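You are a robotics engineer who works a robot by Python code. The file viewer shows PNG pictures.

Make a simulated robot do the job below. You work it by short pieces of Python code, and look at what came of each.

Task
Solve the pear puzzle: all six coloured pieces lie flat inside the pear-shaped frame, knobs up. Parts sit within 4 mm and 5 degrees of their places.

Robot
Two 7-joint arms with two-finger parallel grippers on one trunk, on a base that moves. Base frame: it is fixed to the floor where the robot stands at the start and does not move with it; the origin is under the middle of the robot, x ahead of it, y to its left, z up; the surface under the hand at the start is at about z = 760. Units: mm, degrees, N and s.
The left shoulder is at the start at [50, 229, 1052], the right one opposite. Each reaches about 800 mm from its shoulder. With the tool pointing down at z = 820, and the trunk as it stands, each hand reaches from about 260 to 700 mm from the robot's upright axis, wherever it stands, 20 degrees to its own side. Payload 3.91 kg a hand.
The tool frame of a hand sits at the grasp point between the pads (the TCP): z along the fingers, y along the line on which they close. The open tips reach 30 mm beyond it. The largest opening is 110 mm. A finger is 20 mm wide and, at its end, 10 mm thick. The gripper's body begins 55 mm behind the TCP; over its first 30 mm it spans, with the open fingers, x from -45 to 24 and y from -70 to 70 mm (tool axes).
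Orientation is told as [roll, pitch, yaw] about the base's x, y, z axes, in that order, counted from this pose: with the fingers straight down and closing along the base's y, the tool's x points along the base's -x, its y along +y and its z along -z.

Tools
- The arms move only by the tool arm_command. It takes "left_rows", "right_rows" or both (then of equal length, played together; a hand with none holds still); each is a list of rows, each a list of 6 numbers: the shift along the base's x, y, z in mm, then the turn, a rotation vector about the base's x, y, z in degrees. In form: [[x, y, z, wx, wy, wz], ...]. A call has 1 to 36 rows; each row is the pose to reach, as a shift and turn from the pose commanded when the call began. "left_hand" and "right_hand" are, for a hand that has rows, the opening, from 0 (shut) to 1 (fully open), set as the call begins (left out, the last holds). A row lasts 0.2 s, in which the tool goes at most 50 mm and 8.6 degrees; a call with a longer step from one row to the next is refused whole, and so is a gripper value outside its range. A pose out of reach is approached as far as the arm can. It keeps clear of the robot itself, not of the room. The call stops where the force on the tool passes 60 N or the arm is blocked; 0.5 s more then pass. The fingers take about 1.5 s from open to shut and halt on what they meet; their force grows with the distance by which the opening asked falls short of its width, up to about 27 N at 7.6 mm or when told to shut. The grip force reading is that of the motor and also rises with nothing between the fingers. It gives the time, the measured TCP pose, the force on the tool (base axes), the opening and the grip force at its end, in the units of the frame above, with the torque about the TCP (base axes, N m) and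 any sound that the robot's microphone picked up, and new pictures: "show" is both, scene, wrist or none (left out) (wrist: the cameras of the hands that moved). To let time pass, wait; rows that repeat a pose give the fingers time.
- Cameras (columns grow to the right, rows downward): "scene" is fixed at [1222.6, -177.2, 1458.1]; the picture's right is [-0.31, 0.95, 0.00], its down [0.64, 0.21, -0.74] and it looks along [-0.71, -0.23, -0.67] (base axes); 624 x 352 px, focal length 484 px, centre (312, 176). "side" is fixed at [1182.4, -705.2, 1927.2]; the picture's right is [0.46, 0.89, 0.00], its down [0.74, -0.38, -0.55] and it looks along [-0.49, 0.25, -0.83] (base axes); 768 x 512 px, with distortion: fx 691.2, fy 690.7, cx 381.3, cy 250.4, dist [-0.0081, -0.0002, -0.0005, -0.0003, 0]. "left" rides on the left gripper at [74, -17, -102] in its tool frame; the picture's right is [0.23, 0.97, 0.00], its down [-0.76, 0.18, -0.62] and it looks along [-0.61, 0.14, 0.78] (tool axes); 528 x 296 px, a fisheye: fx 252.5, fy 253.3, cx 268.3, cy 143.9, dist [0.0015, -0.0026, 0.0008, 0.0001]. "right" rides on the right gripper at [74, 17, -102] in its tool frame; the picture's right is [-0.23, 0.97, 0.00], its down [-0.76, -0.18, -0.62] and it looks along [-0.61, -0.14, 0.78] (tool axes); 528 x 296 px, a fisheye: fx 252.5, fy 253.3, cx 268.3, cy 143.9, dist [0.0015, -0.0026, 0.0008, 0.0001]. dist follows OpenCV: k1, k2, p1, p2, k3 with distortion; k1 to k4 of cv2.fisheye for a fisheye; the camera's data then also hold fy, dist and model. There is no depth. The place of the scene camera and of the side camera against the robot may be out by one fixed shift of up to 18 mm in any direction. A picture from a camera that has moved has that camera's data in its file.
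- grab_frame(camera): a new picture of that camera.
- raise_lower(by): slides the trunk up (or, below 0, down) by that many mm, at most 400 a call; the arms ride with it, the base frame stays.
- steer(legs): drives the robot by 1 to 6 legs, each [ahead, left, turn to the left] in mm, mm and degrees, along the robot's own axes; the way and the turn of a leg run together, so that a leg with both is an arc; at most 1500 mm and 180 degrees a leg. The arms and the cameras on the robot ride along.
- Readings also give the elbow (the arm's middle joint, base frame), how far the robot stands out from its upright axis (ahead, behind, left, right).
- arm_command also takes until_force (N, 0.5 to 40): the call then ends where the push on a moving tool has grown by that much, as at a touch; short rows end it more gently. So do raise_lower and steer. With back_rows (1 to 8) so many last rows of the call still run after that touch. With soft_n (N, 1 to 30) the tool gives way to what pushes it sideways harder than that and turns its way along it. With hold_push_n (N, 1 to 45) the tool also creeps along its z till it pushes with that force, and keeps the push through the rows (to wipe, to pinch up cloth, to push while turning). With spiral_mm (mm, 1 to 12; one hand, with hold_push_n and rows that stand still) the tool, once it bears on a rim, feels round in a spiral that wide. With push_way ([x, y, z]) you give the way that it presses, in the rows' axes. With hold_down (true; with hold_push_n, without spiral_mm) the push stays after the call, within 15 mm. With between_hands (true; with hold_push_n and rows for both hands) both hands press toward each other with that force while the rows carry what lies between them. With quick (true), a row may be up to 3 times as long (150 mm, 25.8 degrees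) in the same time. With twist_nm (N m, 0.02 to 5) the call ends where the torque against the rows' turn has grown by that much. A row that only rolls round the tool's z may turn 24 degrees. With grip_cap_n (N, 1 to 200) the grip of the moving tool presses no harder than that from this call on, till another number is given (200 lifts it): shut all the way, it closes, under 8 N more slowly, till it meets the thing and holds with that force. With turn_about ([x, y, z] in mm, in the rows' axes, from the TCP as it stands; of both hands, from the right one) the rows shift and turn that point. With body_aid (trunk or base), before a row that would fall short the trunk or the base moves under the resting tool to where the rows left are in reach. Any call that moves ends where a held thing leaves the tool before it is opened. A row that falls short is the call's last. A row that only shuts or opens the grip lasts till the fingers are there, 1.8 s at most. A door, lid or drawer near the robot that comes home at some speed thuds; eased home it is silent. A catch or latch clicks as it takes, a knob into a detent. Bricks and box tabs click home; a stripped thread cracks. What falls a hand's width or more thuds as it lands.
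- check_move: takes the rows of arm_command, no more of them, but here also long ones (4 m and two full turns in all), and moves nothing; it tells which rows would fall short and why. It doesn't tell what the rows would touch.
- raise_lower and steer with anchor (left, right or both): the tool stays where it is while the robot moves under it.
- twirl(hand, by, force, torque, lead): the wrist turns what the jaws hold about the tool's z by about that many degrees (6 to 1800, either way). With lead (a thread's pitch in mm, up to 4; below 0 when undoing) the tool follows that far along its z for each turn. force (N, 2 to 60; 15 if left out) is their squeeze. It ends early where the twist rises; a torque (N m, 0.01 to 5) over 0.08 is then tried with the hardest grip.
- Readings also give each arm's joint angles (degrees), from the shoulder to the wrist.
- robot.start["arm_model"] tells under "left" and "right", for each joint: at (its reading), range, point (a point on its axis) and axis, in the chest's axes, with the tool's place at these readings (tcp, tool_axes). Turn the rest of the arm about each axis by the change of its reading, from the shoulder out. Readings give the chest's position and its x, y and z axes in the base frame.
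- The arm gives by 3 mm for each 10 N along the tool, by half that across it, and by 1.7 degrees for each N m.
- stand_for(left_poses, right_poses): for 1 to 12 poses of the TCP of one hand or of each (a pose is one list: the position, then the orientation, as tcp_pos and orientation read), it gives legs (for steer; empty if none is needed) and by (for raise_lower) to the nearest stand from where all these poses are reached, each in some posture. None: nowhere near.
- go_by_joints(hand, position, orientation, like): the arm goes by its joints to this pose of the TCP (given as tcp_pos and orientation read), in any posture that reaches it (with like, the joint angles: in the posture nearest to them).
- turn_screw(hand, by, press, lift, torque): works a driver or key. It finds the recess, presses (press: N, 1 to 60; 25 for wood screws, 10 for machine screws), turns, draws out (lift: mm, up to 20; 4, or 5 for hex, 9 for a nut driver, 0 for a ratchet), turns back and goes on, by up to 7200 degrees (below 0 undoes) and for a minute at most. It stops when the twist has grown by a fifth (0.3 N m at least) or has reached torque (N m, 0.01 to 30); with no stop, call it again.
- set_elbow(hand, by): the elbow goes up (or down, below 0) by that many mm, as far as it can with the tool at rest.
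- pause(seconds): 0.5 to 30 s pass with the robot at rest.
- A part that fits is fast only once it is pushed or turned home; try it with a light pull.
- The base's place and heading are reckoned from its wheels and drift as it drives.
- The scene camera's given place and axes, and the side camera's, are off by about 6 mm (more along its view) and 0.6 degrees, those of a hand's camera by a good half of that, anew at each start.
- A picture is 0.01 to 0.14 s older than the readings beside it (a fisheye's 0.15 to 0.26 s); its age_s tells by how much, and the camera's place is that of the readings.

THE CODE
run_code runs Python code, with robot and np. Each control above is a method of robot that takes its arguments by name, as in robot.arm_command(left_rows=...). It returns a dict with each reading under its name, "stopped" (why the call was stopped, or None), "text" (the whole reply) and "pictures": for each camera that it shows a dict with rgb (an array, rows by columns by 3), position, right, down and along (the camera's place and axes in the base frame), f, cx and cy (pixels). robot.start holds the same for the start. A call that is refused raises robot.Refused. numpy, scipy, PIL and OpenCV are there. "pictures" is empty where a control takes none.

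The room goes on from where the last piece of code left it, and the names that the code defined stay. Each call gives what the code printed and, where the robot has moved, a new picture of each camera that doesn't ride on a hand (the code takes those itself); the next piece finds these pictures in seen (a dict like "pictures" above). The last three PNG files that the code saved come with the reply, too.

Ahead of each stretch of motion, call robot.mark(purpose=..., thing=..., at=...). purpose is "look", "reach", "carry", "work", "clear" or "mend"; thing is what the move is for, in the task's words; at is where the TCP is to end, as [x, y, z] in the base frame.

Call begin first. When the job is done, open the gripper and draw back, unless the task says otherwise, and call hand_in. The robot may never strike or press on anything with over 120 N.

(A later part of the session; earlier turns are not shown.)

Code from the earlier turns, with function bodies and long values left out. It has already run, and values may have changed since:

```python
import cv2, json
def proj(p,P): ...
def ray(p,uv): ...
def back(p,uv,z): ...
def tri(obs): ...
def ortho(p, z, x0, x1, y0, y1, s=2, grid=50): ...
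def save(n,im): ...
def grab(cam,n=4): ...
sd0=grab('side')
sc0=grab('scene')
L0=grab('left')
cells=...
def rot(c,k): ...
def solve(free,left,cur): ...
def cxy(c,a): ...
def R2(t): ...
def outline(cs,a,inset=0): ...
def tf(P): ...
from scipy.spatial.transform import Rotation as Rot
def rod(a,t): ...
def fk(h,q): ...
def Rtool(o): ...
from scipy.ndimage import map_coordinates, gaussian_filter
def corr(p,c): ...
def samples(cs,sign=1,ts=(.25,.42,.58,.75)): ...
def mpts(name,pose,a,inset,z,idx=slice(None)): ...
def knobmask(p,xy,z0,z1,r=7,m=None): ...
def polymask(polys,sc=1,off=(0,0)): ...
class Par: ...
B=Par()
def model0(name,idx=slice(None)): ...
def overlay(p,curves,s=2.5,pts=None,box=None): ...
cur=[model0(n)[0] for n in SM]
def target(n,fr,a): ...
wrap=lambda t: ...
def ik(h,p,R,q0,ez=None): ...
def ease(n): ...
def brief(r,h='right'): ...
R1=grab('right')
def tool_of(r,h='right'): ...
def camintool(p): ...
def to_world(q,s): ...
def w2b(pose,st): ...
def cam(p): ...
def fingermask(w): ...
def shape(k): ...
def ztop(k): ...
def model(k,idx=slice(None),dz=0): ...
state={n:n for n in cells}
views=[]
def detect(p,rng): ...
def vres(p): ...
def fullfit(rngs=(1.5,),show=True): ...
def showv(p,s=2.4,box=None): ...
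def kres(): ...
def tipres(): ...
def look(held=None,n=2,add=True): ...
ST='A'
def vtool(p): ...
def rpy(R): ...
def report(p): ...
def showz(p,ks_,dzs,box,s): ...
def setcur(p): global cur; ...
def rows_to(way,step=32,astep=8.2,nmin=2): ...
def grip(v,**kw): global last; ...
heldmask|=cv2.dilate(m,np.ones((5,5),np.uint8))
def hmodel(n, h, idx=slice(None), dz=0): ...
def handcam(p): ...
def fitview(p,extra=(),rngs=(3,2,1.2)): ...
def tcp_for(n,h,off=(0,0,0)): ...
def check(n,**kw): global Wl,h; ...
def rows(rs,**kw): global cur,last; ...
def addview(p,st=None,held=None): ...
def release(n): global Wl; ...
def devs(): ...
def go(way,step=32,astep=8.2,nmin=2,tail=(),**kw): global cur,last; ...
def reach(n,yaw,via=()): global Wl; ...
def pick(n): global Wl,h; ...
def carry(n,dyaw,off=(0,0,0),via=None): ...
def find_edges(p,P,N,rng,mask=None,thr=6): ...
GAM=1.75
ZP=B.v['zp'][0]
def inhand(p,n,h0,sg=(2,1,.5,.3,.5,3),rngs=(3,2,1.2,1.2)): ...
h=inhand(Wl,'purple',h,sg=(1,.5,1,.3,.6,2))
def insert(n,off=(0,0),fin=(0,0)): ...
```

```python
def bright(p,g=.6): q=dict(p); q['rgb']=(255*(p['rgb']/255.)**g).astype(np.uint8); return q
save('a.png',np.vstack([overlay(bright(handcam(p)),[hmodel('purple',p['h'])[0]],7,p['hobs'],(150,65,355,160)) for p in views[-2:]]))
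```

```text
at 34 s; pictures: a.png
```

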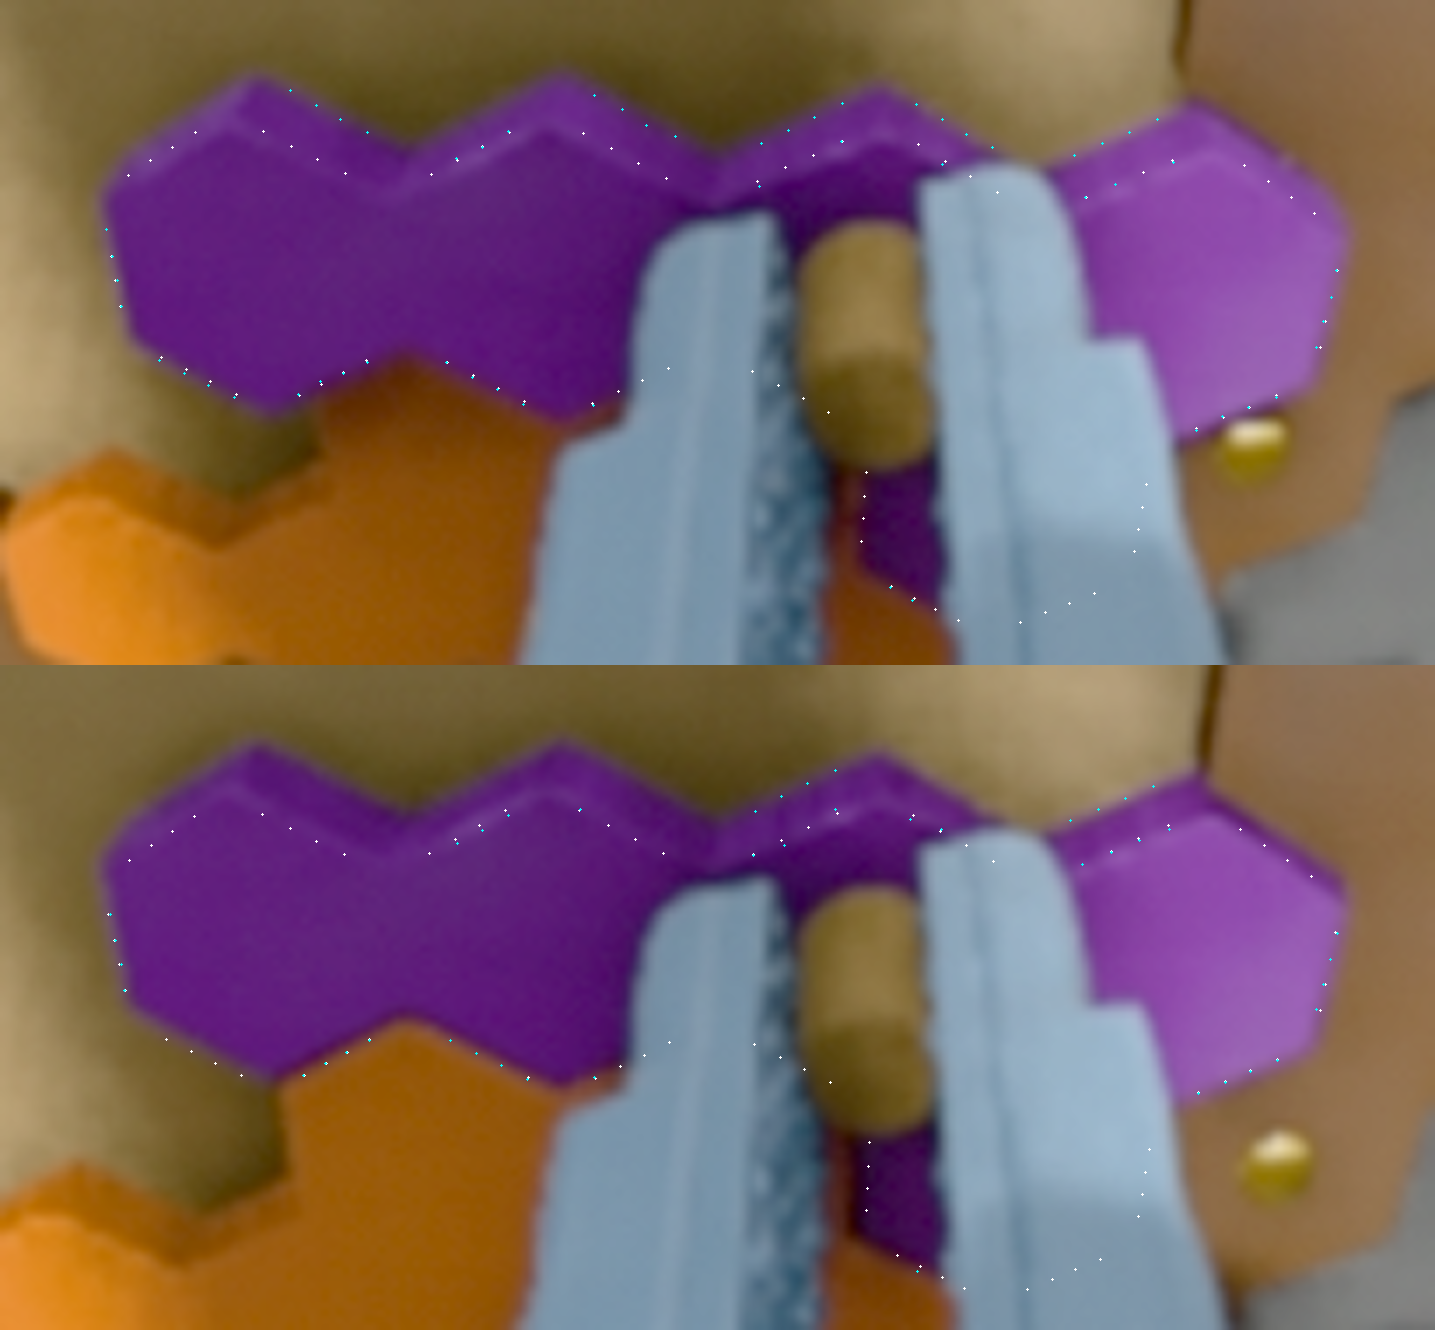

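```python
def release(n):
    robot.mark(purpose='clear',thing=n+' piece',at=[float(cur[0]),float(cur[1]),float(ZP+78)])
    grip(.27); state[n]=n+'_in'; B.add(n+'_in',target(n,B.v['frame'],28),[1,1,1])
def fixedlook(objs):
    ps=[grab('side',2),grab('scene',2)]
    for p in ps: addview(p); p['objs']=objs
    return ps
release('purple'); cur[2]-=.5; reach('blue',95)
ps=fixedlook(['orange_in','purple_in'])
```

```text
t 34.2 stop None tcp_pos=[ 648.6 -314.1  806.5] orientation=[ 0.   0.1 85.3] force=[-0.5  0.2  0.4] ft_torque=[ 0.   -0.01  0.  ] grip_width=29.8 gripper_force=0.1 joint angles=[ 76.3  25.9 -79.1  82.1  77.1 -93.  -50.2] elbow=[ 394.1 -469.5  987.4] base [199.1, -33.1, -19.6] chest [198.1, -30.8, 1051.2] {}
t 37.4 stop None tcp_pos=[ 623.5 -614.2  825.6] orientation=[-0.1  0.1 95.1] force=[ 0.  -0.3  0.2] ft_torque=[ 0.   -0.01  0.05] grip_width=29.8 gripper_force=0.1 joint angles=[  80.2   40.3  -75.4   46.7   79.   -90.7 -109.4] elbow=[ 335.3 -522.7 1016.7] base [199.1, -33.1, -19.6] chest [197.5, -30.9, 1052.6] {}
view 79 0.11 [0.33 0.23 0.25 0.08 0.08 0.05]
v25 vis [ 621.89 -614.39  827.37] [-0.02 -0.11 95.1 ] read [ 623.5 -614.2  825.6] [-0.1, 0.1, 95.1] camder [ 620.95 -614.34  827.9 ] fk [ 622.35 -614.79  825.58] [-1.15 -0.68  0.45  0.09 -0.01  0.15]
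[ 621.89 -614.39  827.37   95.1 ] [ 622.62 -615.39   27.83]
at 37 s; pictures: scene, side, a.png
```

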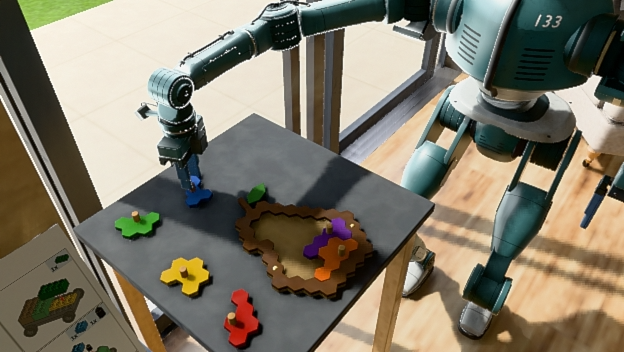

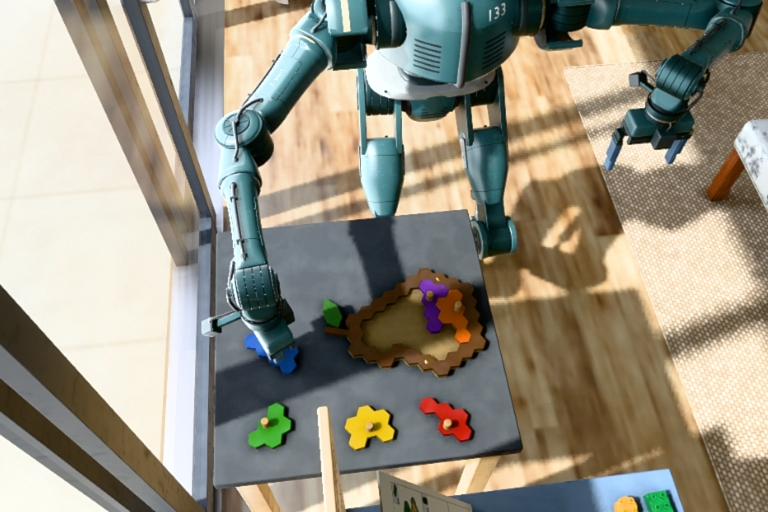

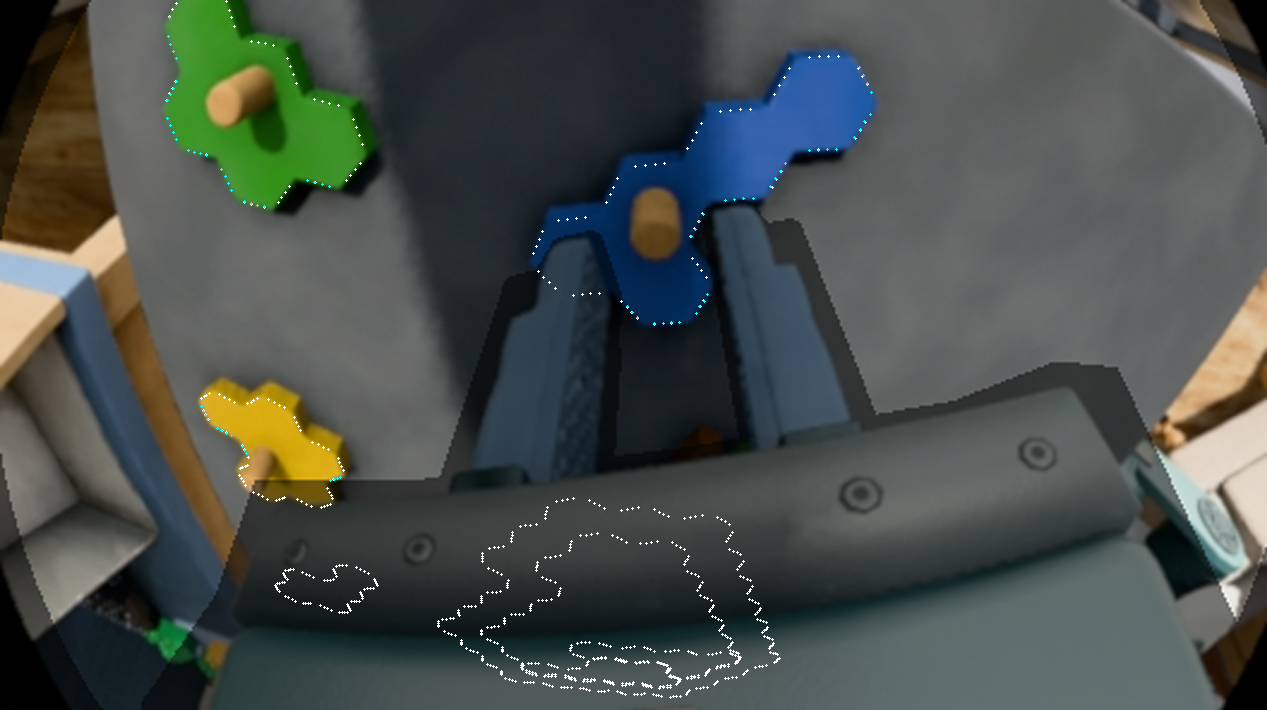

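```python
fullfit(show=False); devs(); ZP=B.v['zp'][0]; print(ZP,B.v['dzi'],B.v['right'],setcur(Wl),w2b(B.v['blue'],ST))
```

```text
orange dev [-0.04  0.08  0.17] [0.64 0.69 0.2 ]
purple dev [-0.39  0.64  0.09] [0.65 0.67 0.48]
770.0067490328115 [5.85] [-2.17 -1.64  0.71 -0.17 -0.4  -0.06] [ 621.6  -614.32  827.23   95.13] [ 622.3  -615.41   27.84]
at 37 s; pictures: none, as the robot has not moved
```

```python
cur[2]-=.3
pick('blue'); h_pick=h.copy(); carry('blue',-108)
save('a.png',overlay(bright(handcam(Wl),.75),[hmodel('blue',h)[0]],3,Wl['hobs']))
```

```text
t 38.8 stop None tcp_pos=[ 622.7 -616.1  801.4] orientation=[-0.1  0.1 95. ] force=[ 0.4 -0.5  0.2] ft_torque=[-0.01  0.    0.02] grip_width=29.8 gripper_force=0.0 joint angles=[  77.8   39.5  -75.2   44.8   78.5  -88.  -110.5] elbow=[ 336.8 -518.2 1004.3] base [199.1, -33.1, -19.6] chest [197.5, -30.9, 1052.6] {}
t 39.6 stop None tcp_pos=[ 622.7 -616.1  801.3] orientation=[-0.2  0.1 95. ] force=[ 0.2 -0.6 -0.2] ft_torque=[-0.05 -0.02  0.  ] grip_width=11.6 gripper_force=26.8 joint angles=[  77.8   39.5  -75.2   44.8   78.5  -88.  -110.5] elbow=[ 338.6 -519.3 1004. ] base [199.1, -33.1, -19.6] chest [197.5, -30.9, 1052.6] {}
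inhand blue [  0.35  -0.3  -31.27   0.12   0.07 -67.62] [0.2  0.15 0.33 0.25 0.27 0.19] 53 0.19
to [ 635.19 -384.94] -13.127403588484754
t 44.6 stop None tcp_pos=[ 636.5 -386.6  815.3] orientation=[ -0.2   0.1 -13.1] force=[-0.3  0.2  0.6] ft_torque=[-0.01  0.01 -0.02] grip_width=11.6 gripper_force=26.7 joint angles=[ 73.7  33.7 -73.1  81.8  75.4 -95.7  38.8] elbow=[ 362.  -499.9  979.8] base [199.1, -33.1, -19.6] chest [197.4, -30.5, 1052.9] {}
inhand blue [  0.75  -0.34 -31.26   0.2    0.07 -67.16] [0.18 0.15 0.26 0.27 0.37 0.2 ] 52 0.27
view 121 0.13 [0.24 0.27 0.13 0.09 0.06 0.05]
v26 vis [ 636.86 -386.36  817.28] [ -0.31   0.09 -13.17] read [ 636.5 -386.6  815.3] [-0.2, 0.1, -13.1] camder [ 635.47 -385.44  817.03] fk [ 635.95 -386.02  816.7 ] [ 0.07  1.37  0.83  0.07 -0.07  0.01]
cur [ 636.86 -386.36  817.28  -13.17] ERR to go [-2.04  1.56] -0.41 top over rim 12.02
at 45 s; pictures: scene, side, b.png, a.png
```

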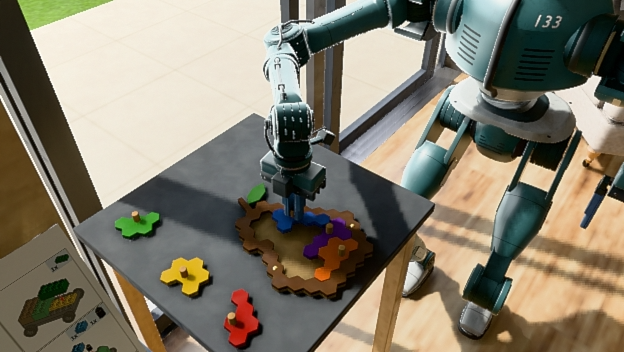

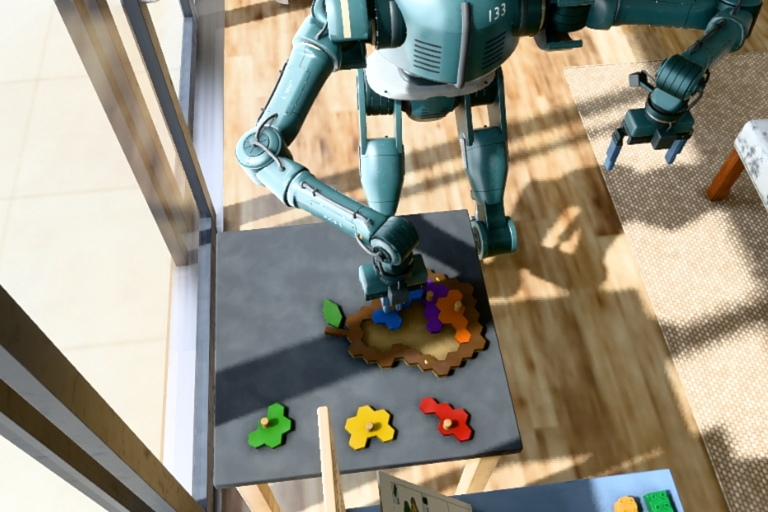

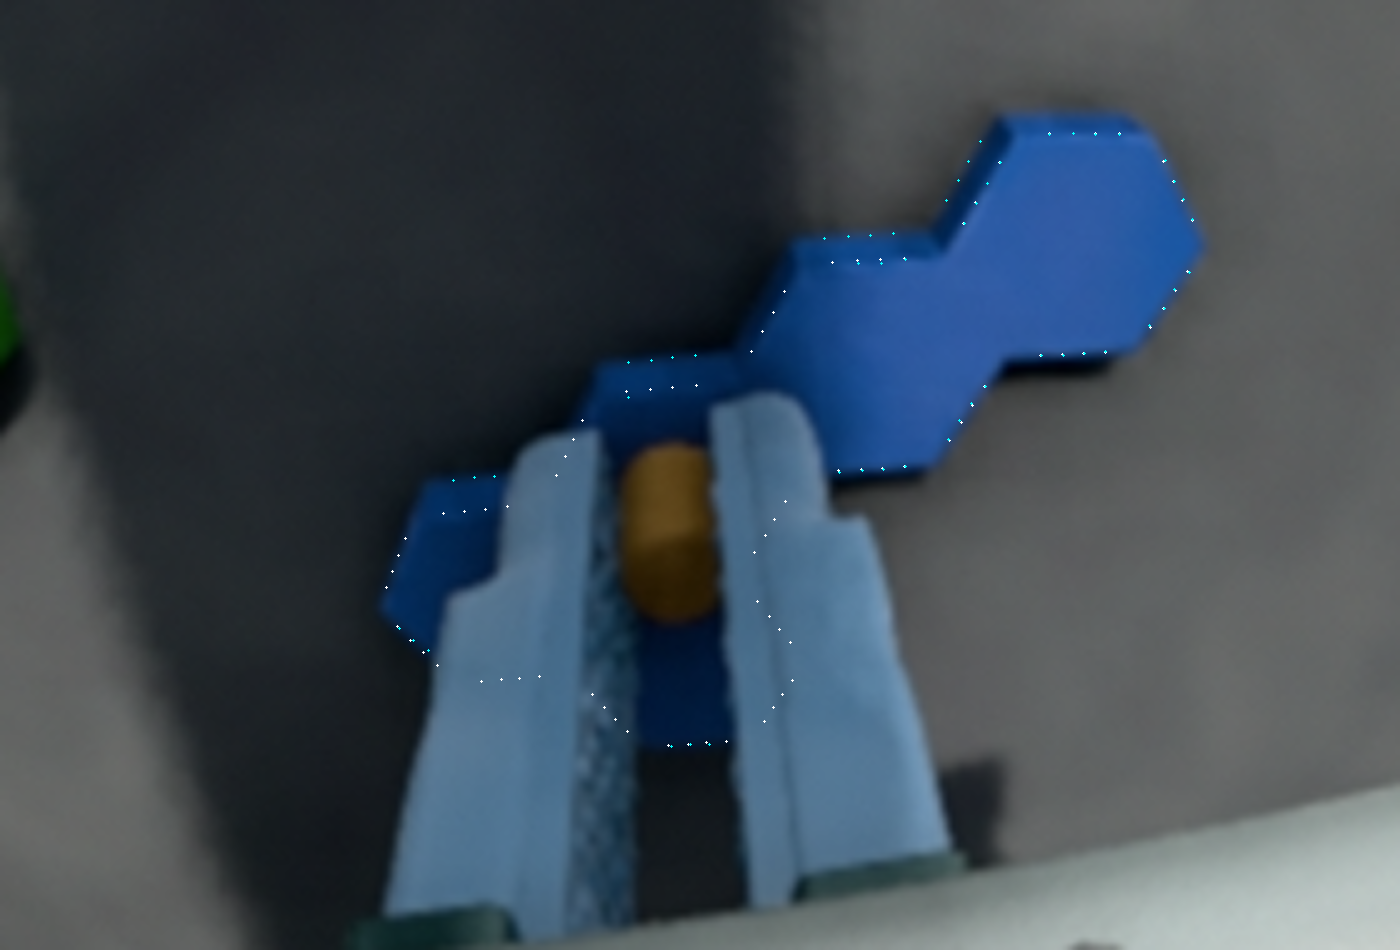

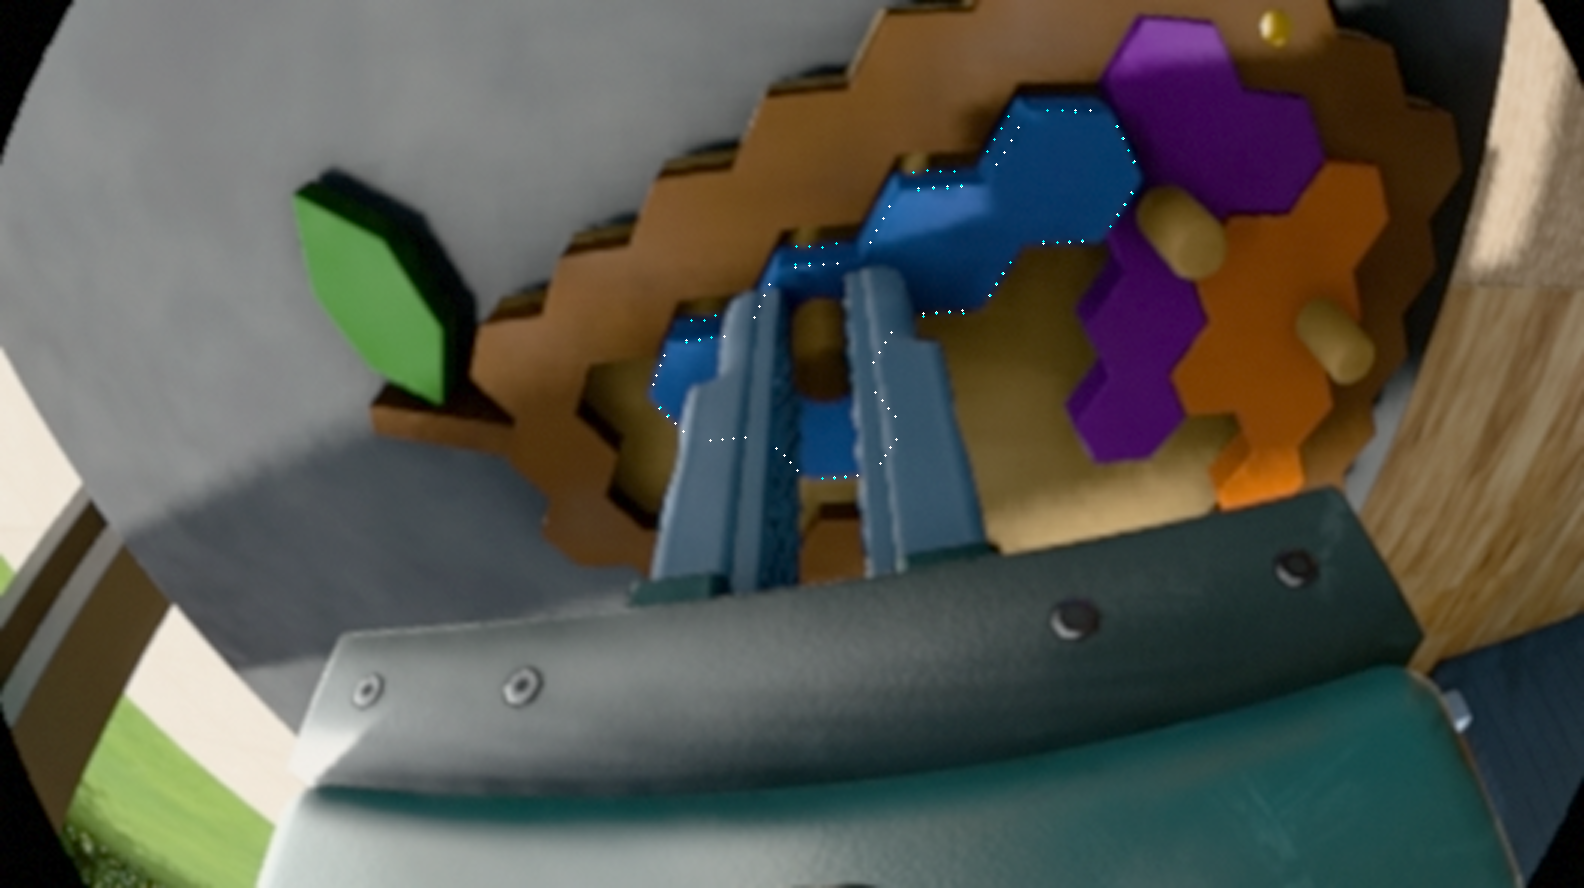

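```python
def check2(n):
    global Wl
    Wl=look(held=n); hh=inhand(Wl,n,h,sg=(.5,.3,.3,.3,.5,1),rngs=(1.5,1.2)); fitview(Wl); setcur(Wl); xy,yaw=tcp_for(n,h)
    print('cur',cur,'ERR to go',xy-cur[:2],round(yaw-cur[3],2),'over seat',round(cur[2]+h[2]-ZP-B.v['dzi'][0],2))
    save('a.png',cv2.resize(bright(Wl,.8)['rgb'],None,fx=2.6,fy=2.6,interpolation=cv2.INTER_CUBIC))
def insert(n,off=(0,0),fin=(0,0),da=0):
    xy,yaw=tcp_for(n,h); e=xy-cur[:2]; a=yaw-cur[3]+da; D=cur[2]+h[2]-ZP-B.v['dzi'][0]; e1=e+np.array(off); e2=e+np.array(fin); print('corr',e,a,'depth',D)
    assert np.linalg.norm(e)<4 and abs(a)<3 and 8<D<15
    g=D-8
    rs=[(*e1,-g*.05,a),(*e1,-g*.25,a),(*e1,-g*.6,a),(*e1,-g,a),(*e1,-g-1.5,a),(*e1,-g-3.5,a),(*e2,-g-5.7,a),(*e2,-g-7.3,a),(*e2,-g-8,a)]
    r=rows(rs,until_force=6); check2(n); return r
h=(h+h_pick)/2
r=insert('blue',R2(-15)[:,0]*.25,R2(165)[:,0]*.2)
```

```text
corr [-1.86  1.49] -0.18694723061423701 depth 10.157181945509988
t 46.7 stop None tcp_pos=[ 634.9 -386.2  806.7] orientation=[ -0.1   0.  -13.4] force=[ 1.1 -1.2  1. ] ft_torque=[ 0.   -0.03 -0.02] grip_width=11.6 gripper_force=27.1 joint angles=[ 72.6  34.  -73.3  82.5  74.6 -94.7  39.4] elbow=[ 353.8 -501.   977.3] base [199.1, -33.1, -19.6] chest [197.4, -30.5, 1052.9] {}
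inhand blue [  0.87  -0.47 -31.43   0.17   0.03 -67.34] [0.17 0.14 0.23 0.27 0.33 0.22] 39 0.22
view 91 0.15 [0.29 0.3  0.14 0.09 0.08 0.05]
v27 vis [ 634.36 -384.61  808.25] [ -0.21  -0.04 -13.28] read [ 634.9 -386.2  806.7] [-0.1, 0.0, -13.4] camder [ 633.   -383.46  807.93] fk [ 633.66 -384.82  807.28] [-0.42  1.4   0.82  0.03 -0.09 -0.12]
cur [ 634.36 -384.61  808.25  -13.28] ERR to go [ 0.64 -0.27] -0.08 over seat 1.13
at 47 s; pictures: scene, side, a.png
```

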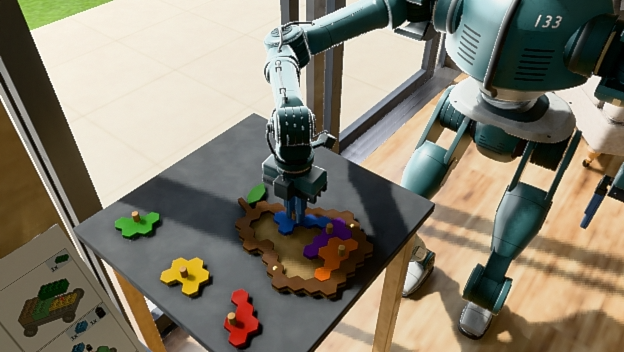

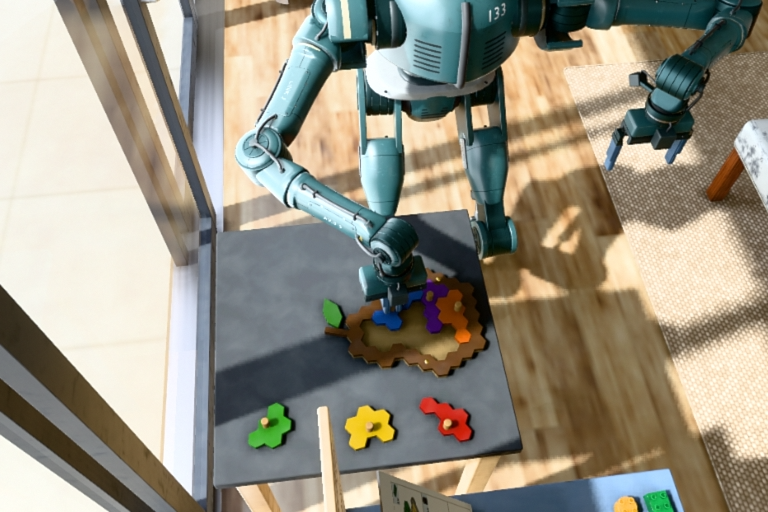

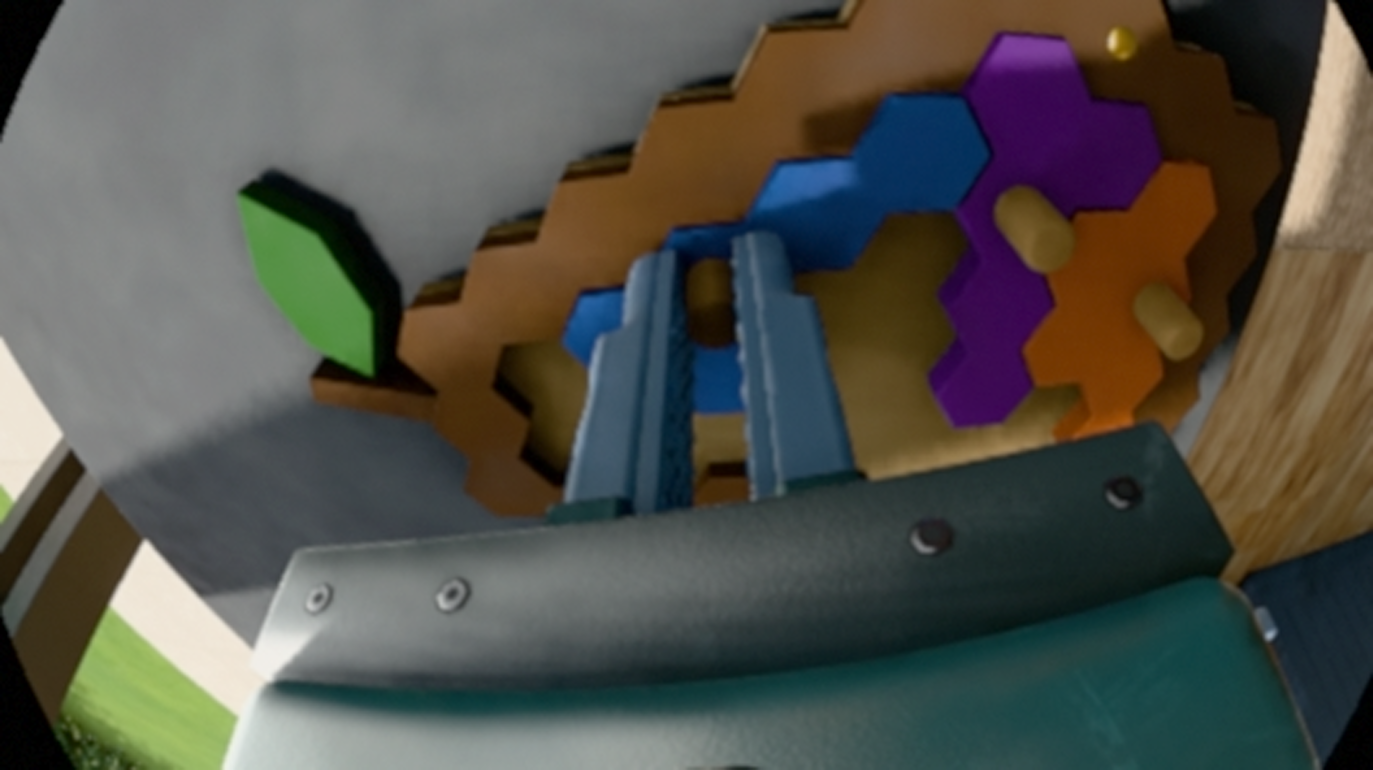

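```python
release('blue'); cur[2]-=.8
go([(cur[0],cur[1],ZP+80,cur[3])],nmin=4)
a,b=cam(sd0),cam(sc0)
n=np.cross(*ray(b,[(0,95),(63,222)])); w=ray(a,(322,407))[0]; t=n@(b['position']-a['position'])/(n@w); print('board',a['position']+t*w)
print('card',tri([(a,(378,471.5)),(b,(56,224))]))
print('table',back(a,[(467,209.5),(217,232),(214,486),(522,449)],762))
pb=[p for p in views if p.get('id')=='v25'][0]; print('board foot',back(cam(pb),[(62/2.4,300/2.4)],762),back(cam(pb),[(62/2.4,300/2.4)],740))
print(B.v['yellow'],B.v['red'],B.v['green'])
```

```text
t 47.2 stop None tcp_pos=[ 634.7 -385.8  806.2] orientation=[ -0.1   0.  -13.4] force=[-0.4 -0.7  1.1] ft_torque=[-0.02  0.03 -0.03] grip_width=29.5 gripper_force=0.0 joint angles=[ 72.5  34.  -73.3  82.5  74.6 -94.6  39.4] elbow=[ 354.2 -498.5  977. ] base [199.1, -33.1, -19.6] chest [197.4, -30.5, 1052.9] {}
t 48.5 stop None tcp_pos=[ 634.5 -383.6  848.2] orientation=[ -0.1   0.  -13.4] force=[-0.5 -0.4 -0.2] ft_torque=[ 0.   -0.01  0.02] grip_width=29.6 gripper_force=0.2 joint angles=[ 76.9  34.2 -72.4  83.5  77.8 -98.7  40.3] elbow=[ 360.1 -501.3  996.7] base [199.1, -33.1, -19.6] chest [197.4, -30.5, 1052.9] {}
board [ 911.15 -626.9  1209.29]
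card (array([ 953.82, -581.85, 1025.31]), [array([-0. , -0.1]), array([-0.1,  0.1])])
table [[ 497.35 -135.4   762.  ]
 [ 311.89 -615.38  762.  ]
 [ 786.48 -795.95  762.  ]
 [ 968.52 -316.14  762.  ]]
board foot [[ 910.81 -629.7   762.  ]] [[ 950.14 -621.18  740.  ]]
[ 820.15 -529.04   48.34] [ 877.21 -410.26   41.01] [ 732.55 -681.55    1.98]
at 48 s; pictures: scene, side
```

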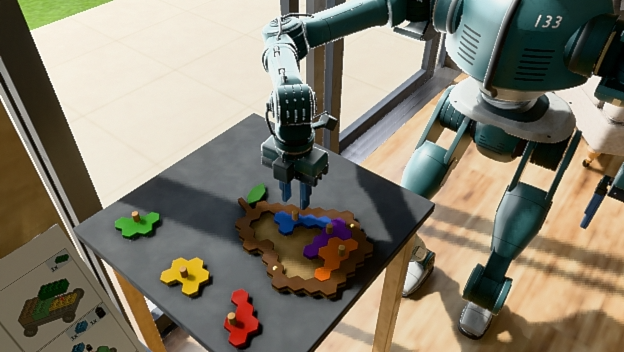

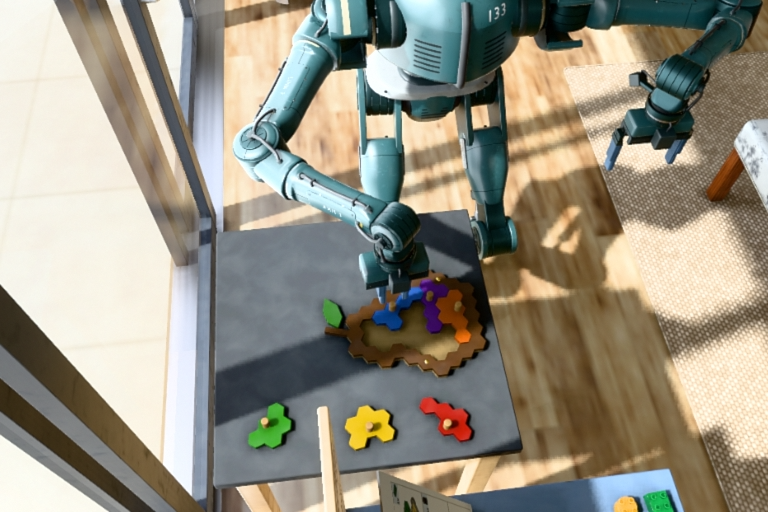

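```python
Wl=look(); B.sg[Wl['id']][:3]=2; fitview(Wl,['blue_in','purple_in','orange_in']); devs(); W_A=Wl
robot.mark(purpose='reach',thing='yellow piece',at=[818,-526,803])
last=robot.steer(legs=[[160,0,0]]); brief(last); print(last['stands out'])
ST='B'; B.add('B',B.v['A'],[8,8,1.2])
Wl=look(); save('a.png',showv(Wl,2.6))
```

```text
view 141 0.13 [0.41 0.37 0.19 0.09 0.09 0.05]
v28 vis [ 634.74 -383.33  848.56] [ -0.09  -0.11 -13.32] read [ 634.5 -383.6  848.2] [-0.1, 0.0, -13.4] camder [ 631.6  -383.26  849.63] fk [ 633.67 -383.71  849.31] [1.18 1.31 2.6  0.03 0.01 0.02]
orange dev [ 0.24  0.43 -0.03] [0.79 1.42 1.34]
purple dev [0.21 0.12 0.52] [0.31 0.42 0.53]
blue dev [0.03 0.49 0.37] [0.18 0.21 0.26]
t 51.5 stop stopped in leg 1: the robot was blocked (the scanner: something stands in the base's way); the commanded pose is now the measured one tcp_pos=[ 658.3 -392.5  848.2] orientation=[ -0.1   0.  -13.4] force=[ 0.5 -0.2 -0.1] ft_torque=[-0.04  0.03  0.02] grip_width=29.6 gripper_force=0.1 joint angles=[ 76.9  34.2 -72.4  83.5  77.8 -98.7  40.3] elbow=[ 384.8 -507.5  997.5] base [224.4, -41.6, -19.7] chest [222.9, -40.6, 1052.2] {}
[578.0, 295.0, 591.0, 458.0]
at 51 s; pictures: scene, side, a.png
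```

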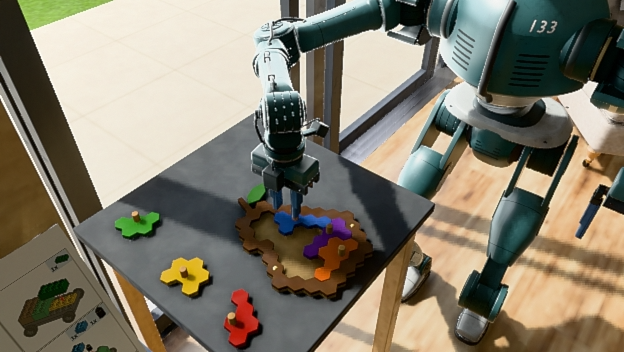

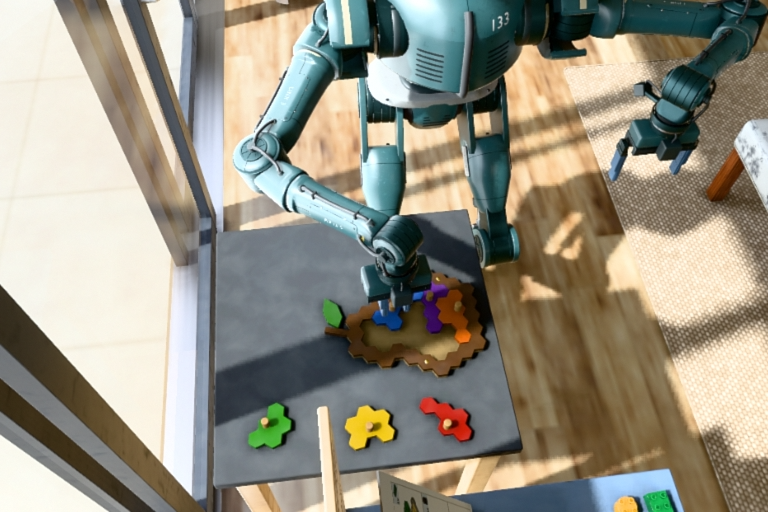

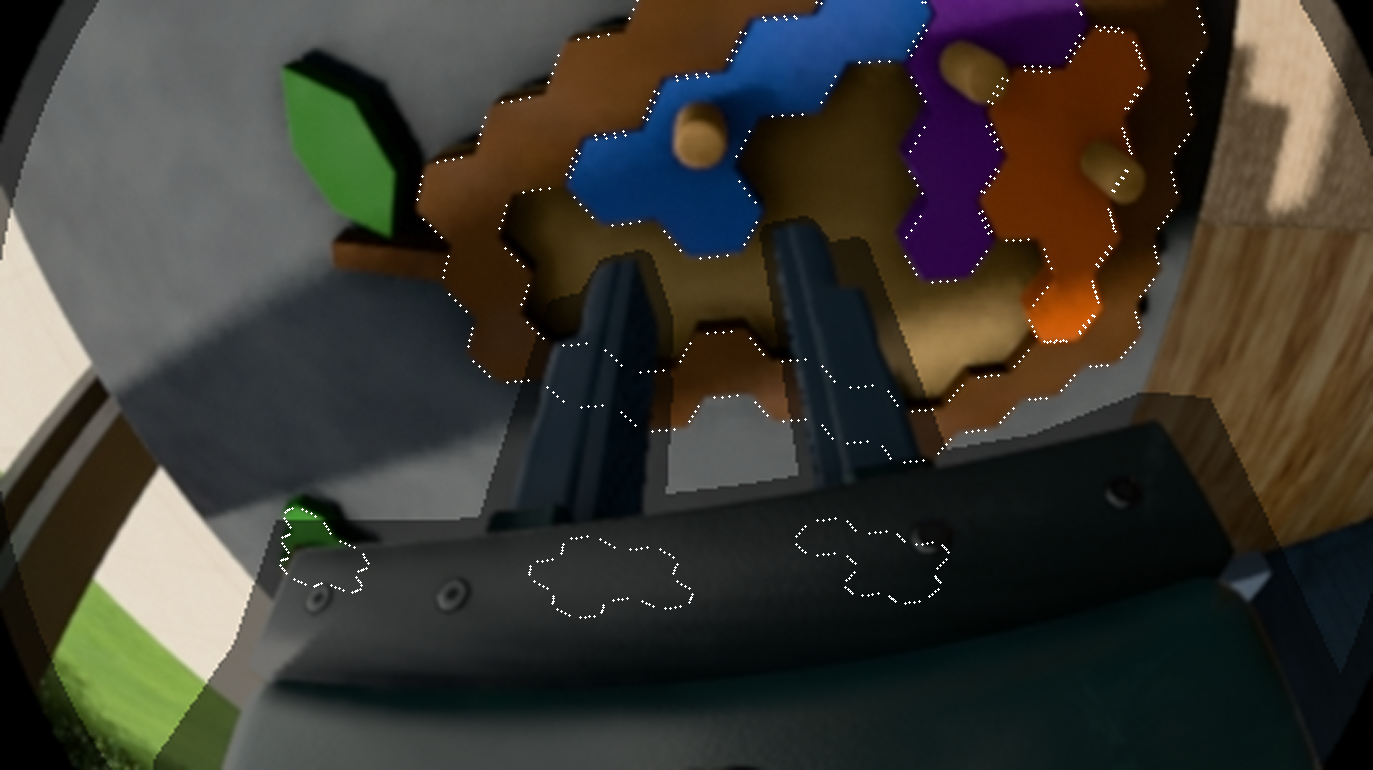

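```python
print(last['text'])
B.solve(['B'],lambda:np.zeros(1)) if False else None
fitview(Wl,['B']); print(B.v['B'],setcur(Wl))
sd2=grab('side',2); sc2=grab('scene',2)
save('a.png',np.hstack([cv2.resize(sd2['rgb'][0:300,320:560],None,fx=3.4,fy=3.4,interpolation=cv2.INTER_CUBIC),cv2.resize(sc2['rgb'][52:352,360:600],None,fx=3.4,fy=3.4,interpolation=cv2.INTER_CUBIC)]))
L1=grab('left',2); save('b.png',cv2.resize(L1['rgb'],None,fx=2.6,fy=2.6,interpolation=cv2.INTER_CUBIC))
print('leg foot',tf(back(cam(R1),[(580/2.4,42/2.4)],0)),tf(back(cam(L0),[(548/2.4,6/2.4),(515/2.4,288/2.4)],0)))
print('knee at start',tri([(a,(955/2,325/2)),(b,(1315/2.5,578/2.5))]),tri([(a,(775/2,400/2)),(b,(1065/2.5,525/2.5))]))
```

```text
time: 51.5
left_tcp_pos: [654.4, 142.7, 929.1]
left_orientation: [0.0, 0.0, -19.7]
left_force: [0.5, -0.2, -0.2]
left_ft_torque: [0.0, 0.0, 0.0]
left_grip_width: 109.9
left_gripper_force: 0.1
left_joint angles: [93.6, 77.2, -80.2, 125.3, 98.5, -100.4, 49.0]
left_elbow: [529.0, 412.0, 1062.7]
right_tcp_pos: [658.3, -392.5, 848.2]
right_orientation: [-0.1, 0.0, -13.4]
right_force: [0.5, -0.2, -0.1]
right_ft_torque: [-0.04, 0.03, 0.02]
right_grip_width: 29.6
right_gripper_force: 0.1
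right_joint angles: [76.9, 34.2, -72.4, 83.5, 77.8, -98.7, 40.3]
right_elbow: [384.8, -507.5, 997.5]
trunk travel left (down, up): [-272.0, 231.0]
robot x, y, heading: [224.4, -41.6, -19.7]
stands out: [578.0, 295.0, 591.0, 458.0]
chest position: [222.9, -40.6, 1052.2]
chest axes: [[0.9412, -0.3378, 0.0], [0.3378, 0.9412, 0.0], [0.0, 0.0, 1.0]]
stops so far: 1
stopped in leg 1: the robot was blocked (the scanner: something stands in the base's way); the commanded pose is now the measured one
view 164 0.12 [0.99 0.78 0.64 0.07 0.09 0.1 ]
v29 vis [ 658.21 -391.89  849.27] [ -0.11  -0.08 -13.28] read [ 658.3 -392.5  848.2] [-0.1, 0.0, -13.4] camder [ 658.   -391.96  849.23] fk [ 659.18 -393.76  848.61] [-0.01 -0.03  0.06  0.07 -0.03 -0.03]
[ 2.53 -3.74 -0.11] [ 658.21 -391.89  849.27  -13.28]
leg foot [[531.   3.   0.]] [[ 536.    6.    0.]
 [1111.  245.    0.]]
knee at start (array([169.93, 143.86, 419.96]), [array([-0.,  0.]), array([ 0., -0.])]) (array([ 164.03, -140.87,  409.58]), [array([-0.1,  0.3]), array([ 0.2, -0.2])])
at 51 s; pictures: a.png, b.png
```

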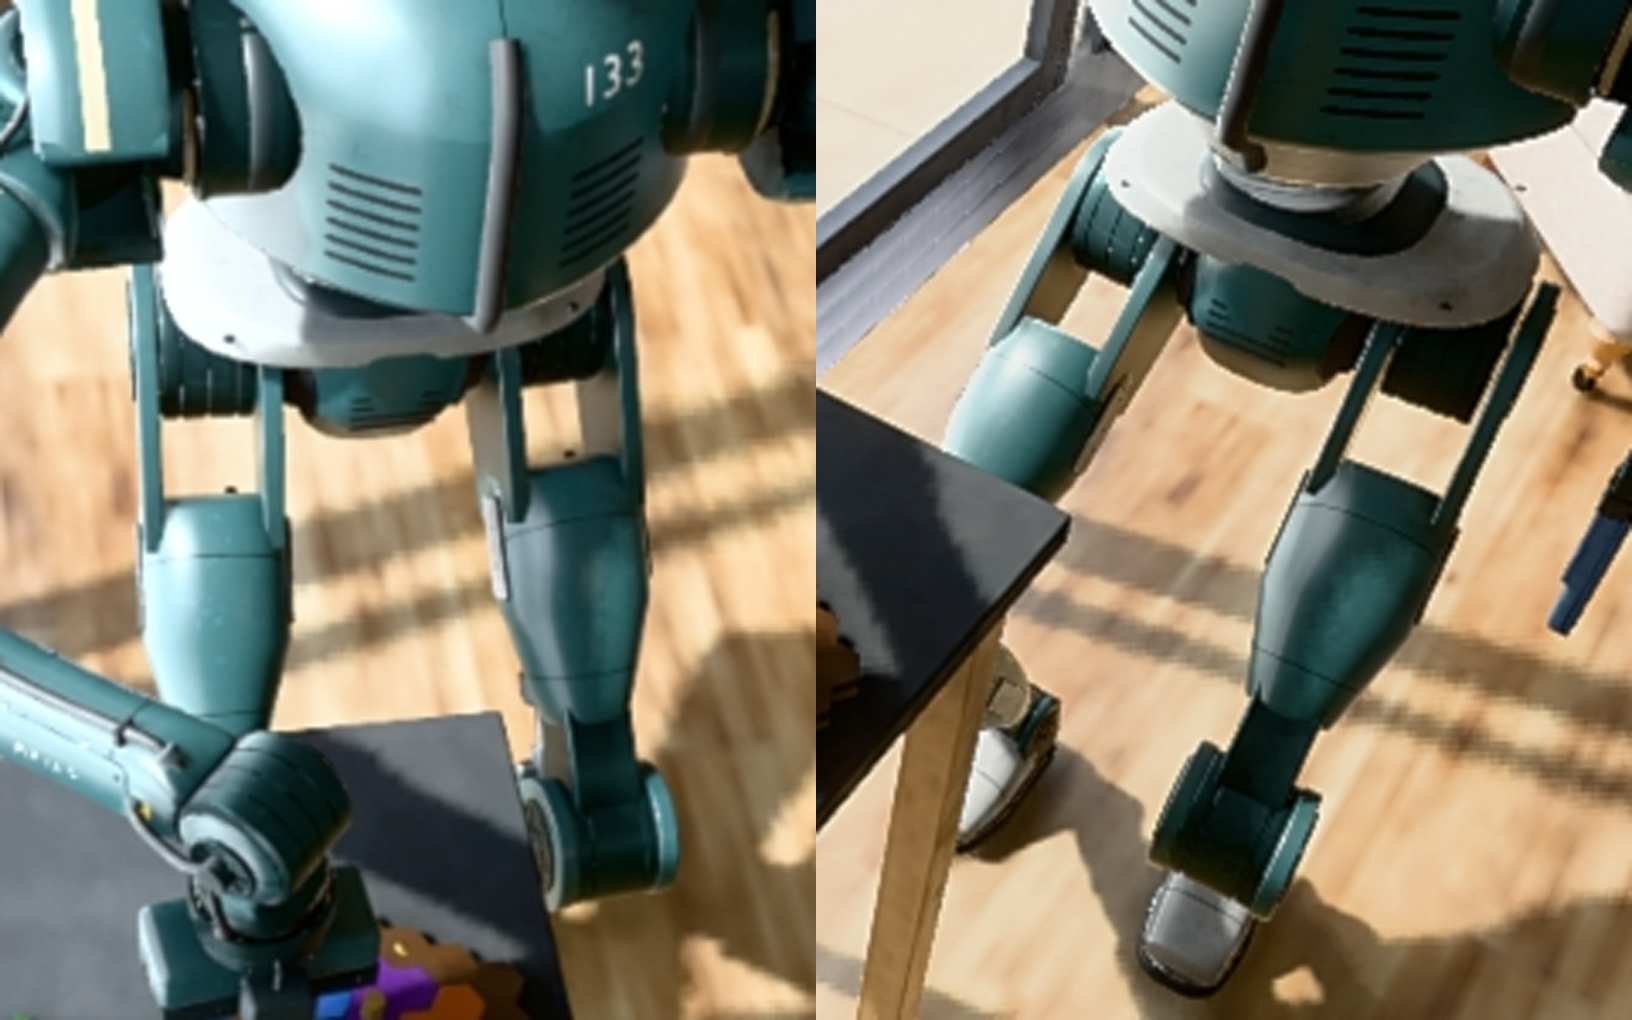

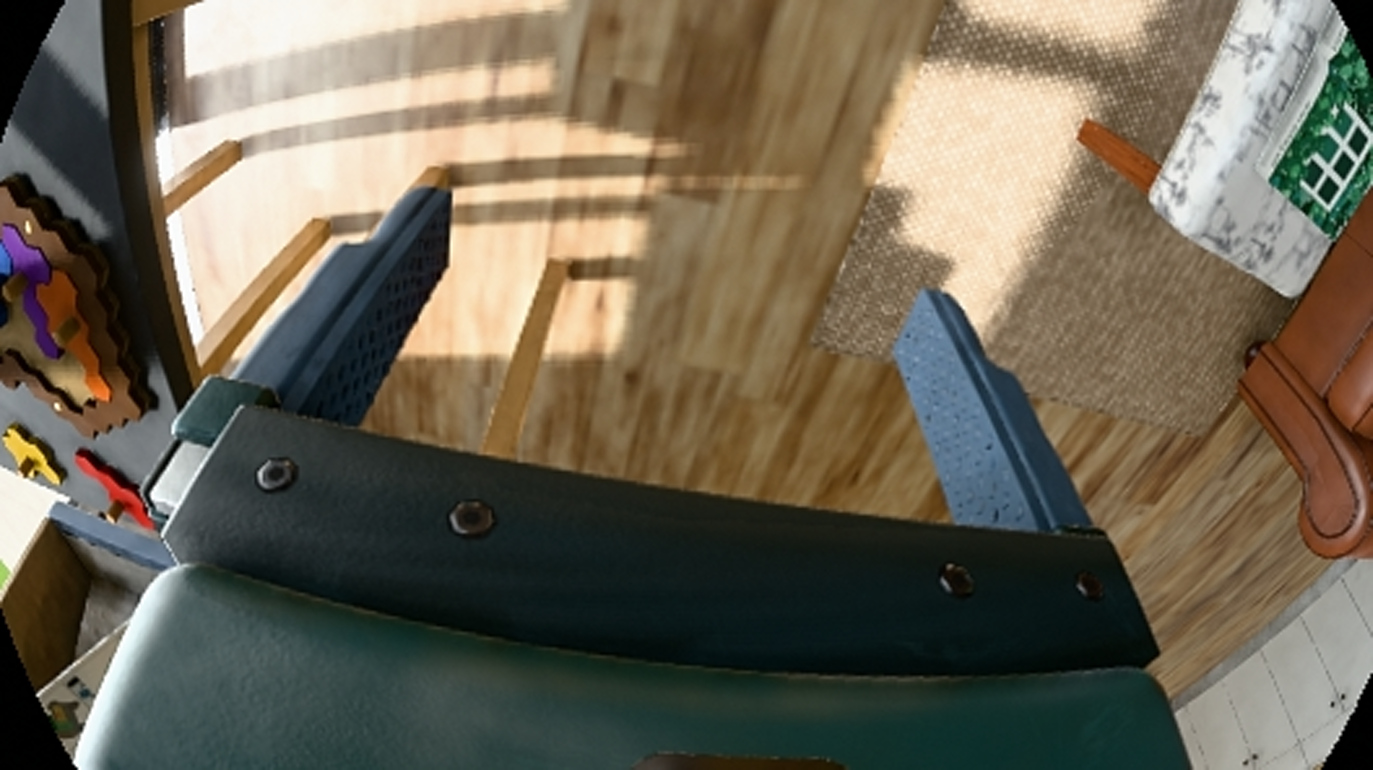

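```python
last=robot.steer(legs=[[-70,-164,42.5]],anchor='right'); brief(last); print(last['stands out'],tf([*last['chest position']]),tf(last['right_elbow']))
```

```text
t 57.9 stop None tcp_pos=[ 657.2 -391.1  848.1] orientation=[ -0.1  -0.3 -13.9] force=[-1.4  0.6 -0.4] ft_torque=[ 0.02  0.01 -0.03] grip_width=29.6 gripper_force=0.0 joint angles=[ 64.3  77.2 -63.7 114.3  85.1 -93.4  71.8] elbow=[ 480.4 -635.9 1023. ] base [158.8, -194.0, 22.2] chest [158.3, -195.3, 1052.0] {}
[439.0, 295.0, 591.0, 593.0] [[ 216. -128. 1052.]] [[ 672. -429. 1023.]]
at 58 s; pictures: scene, side
```

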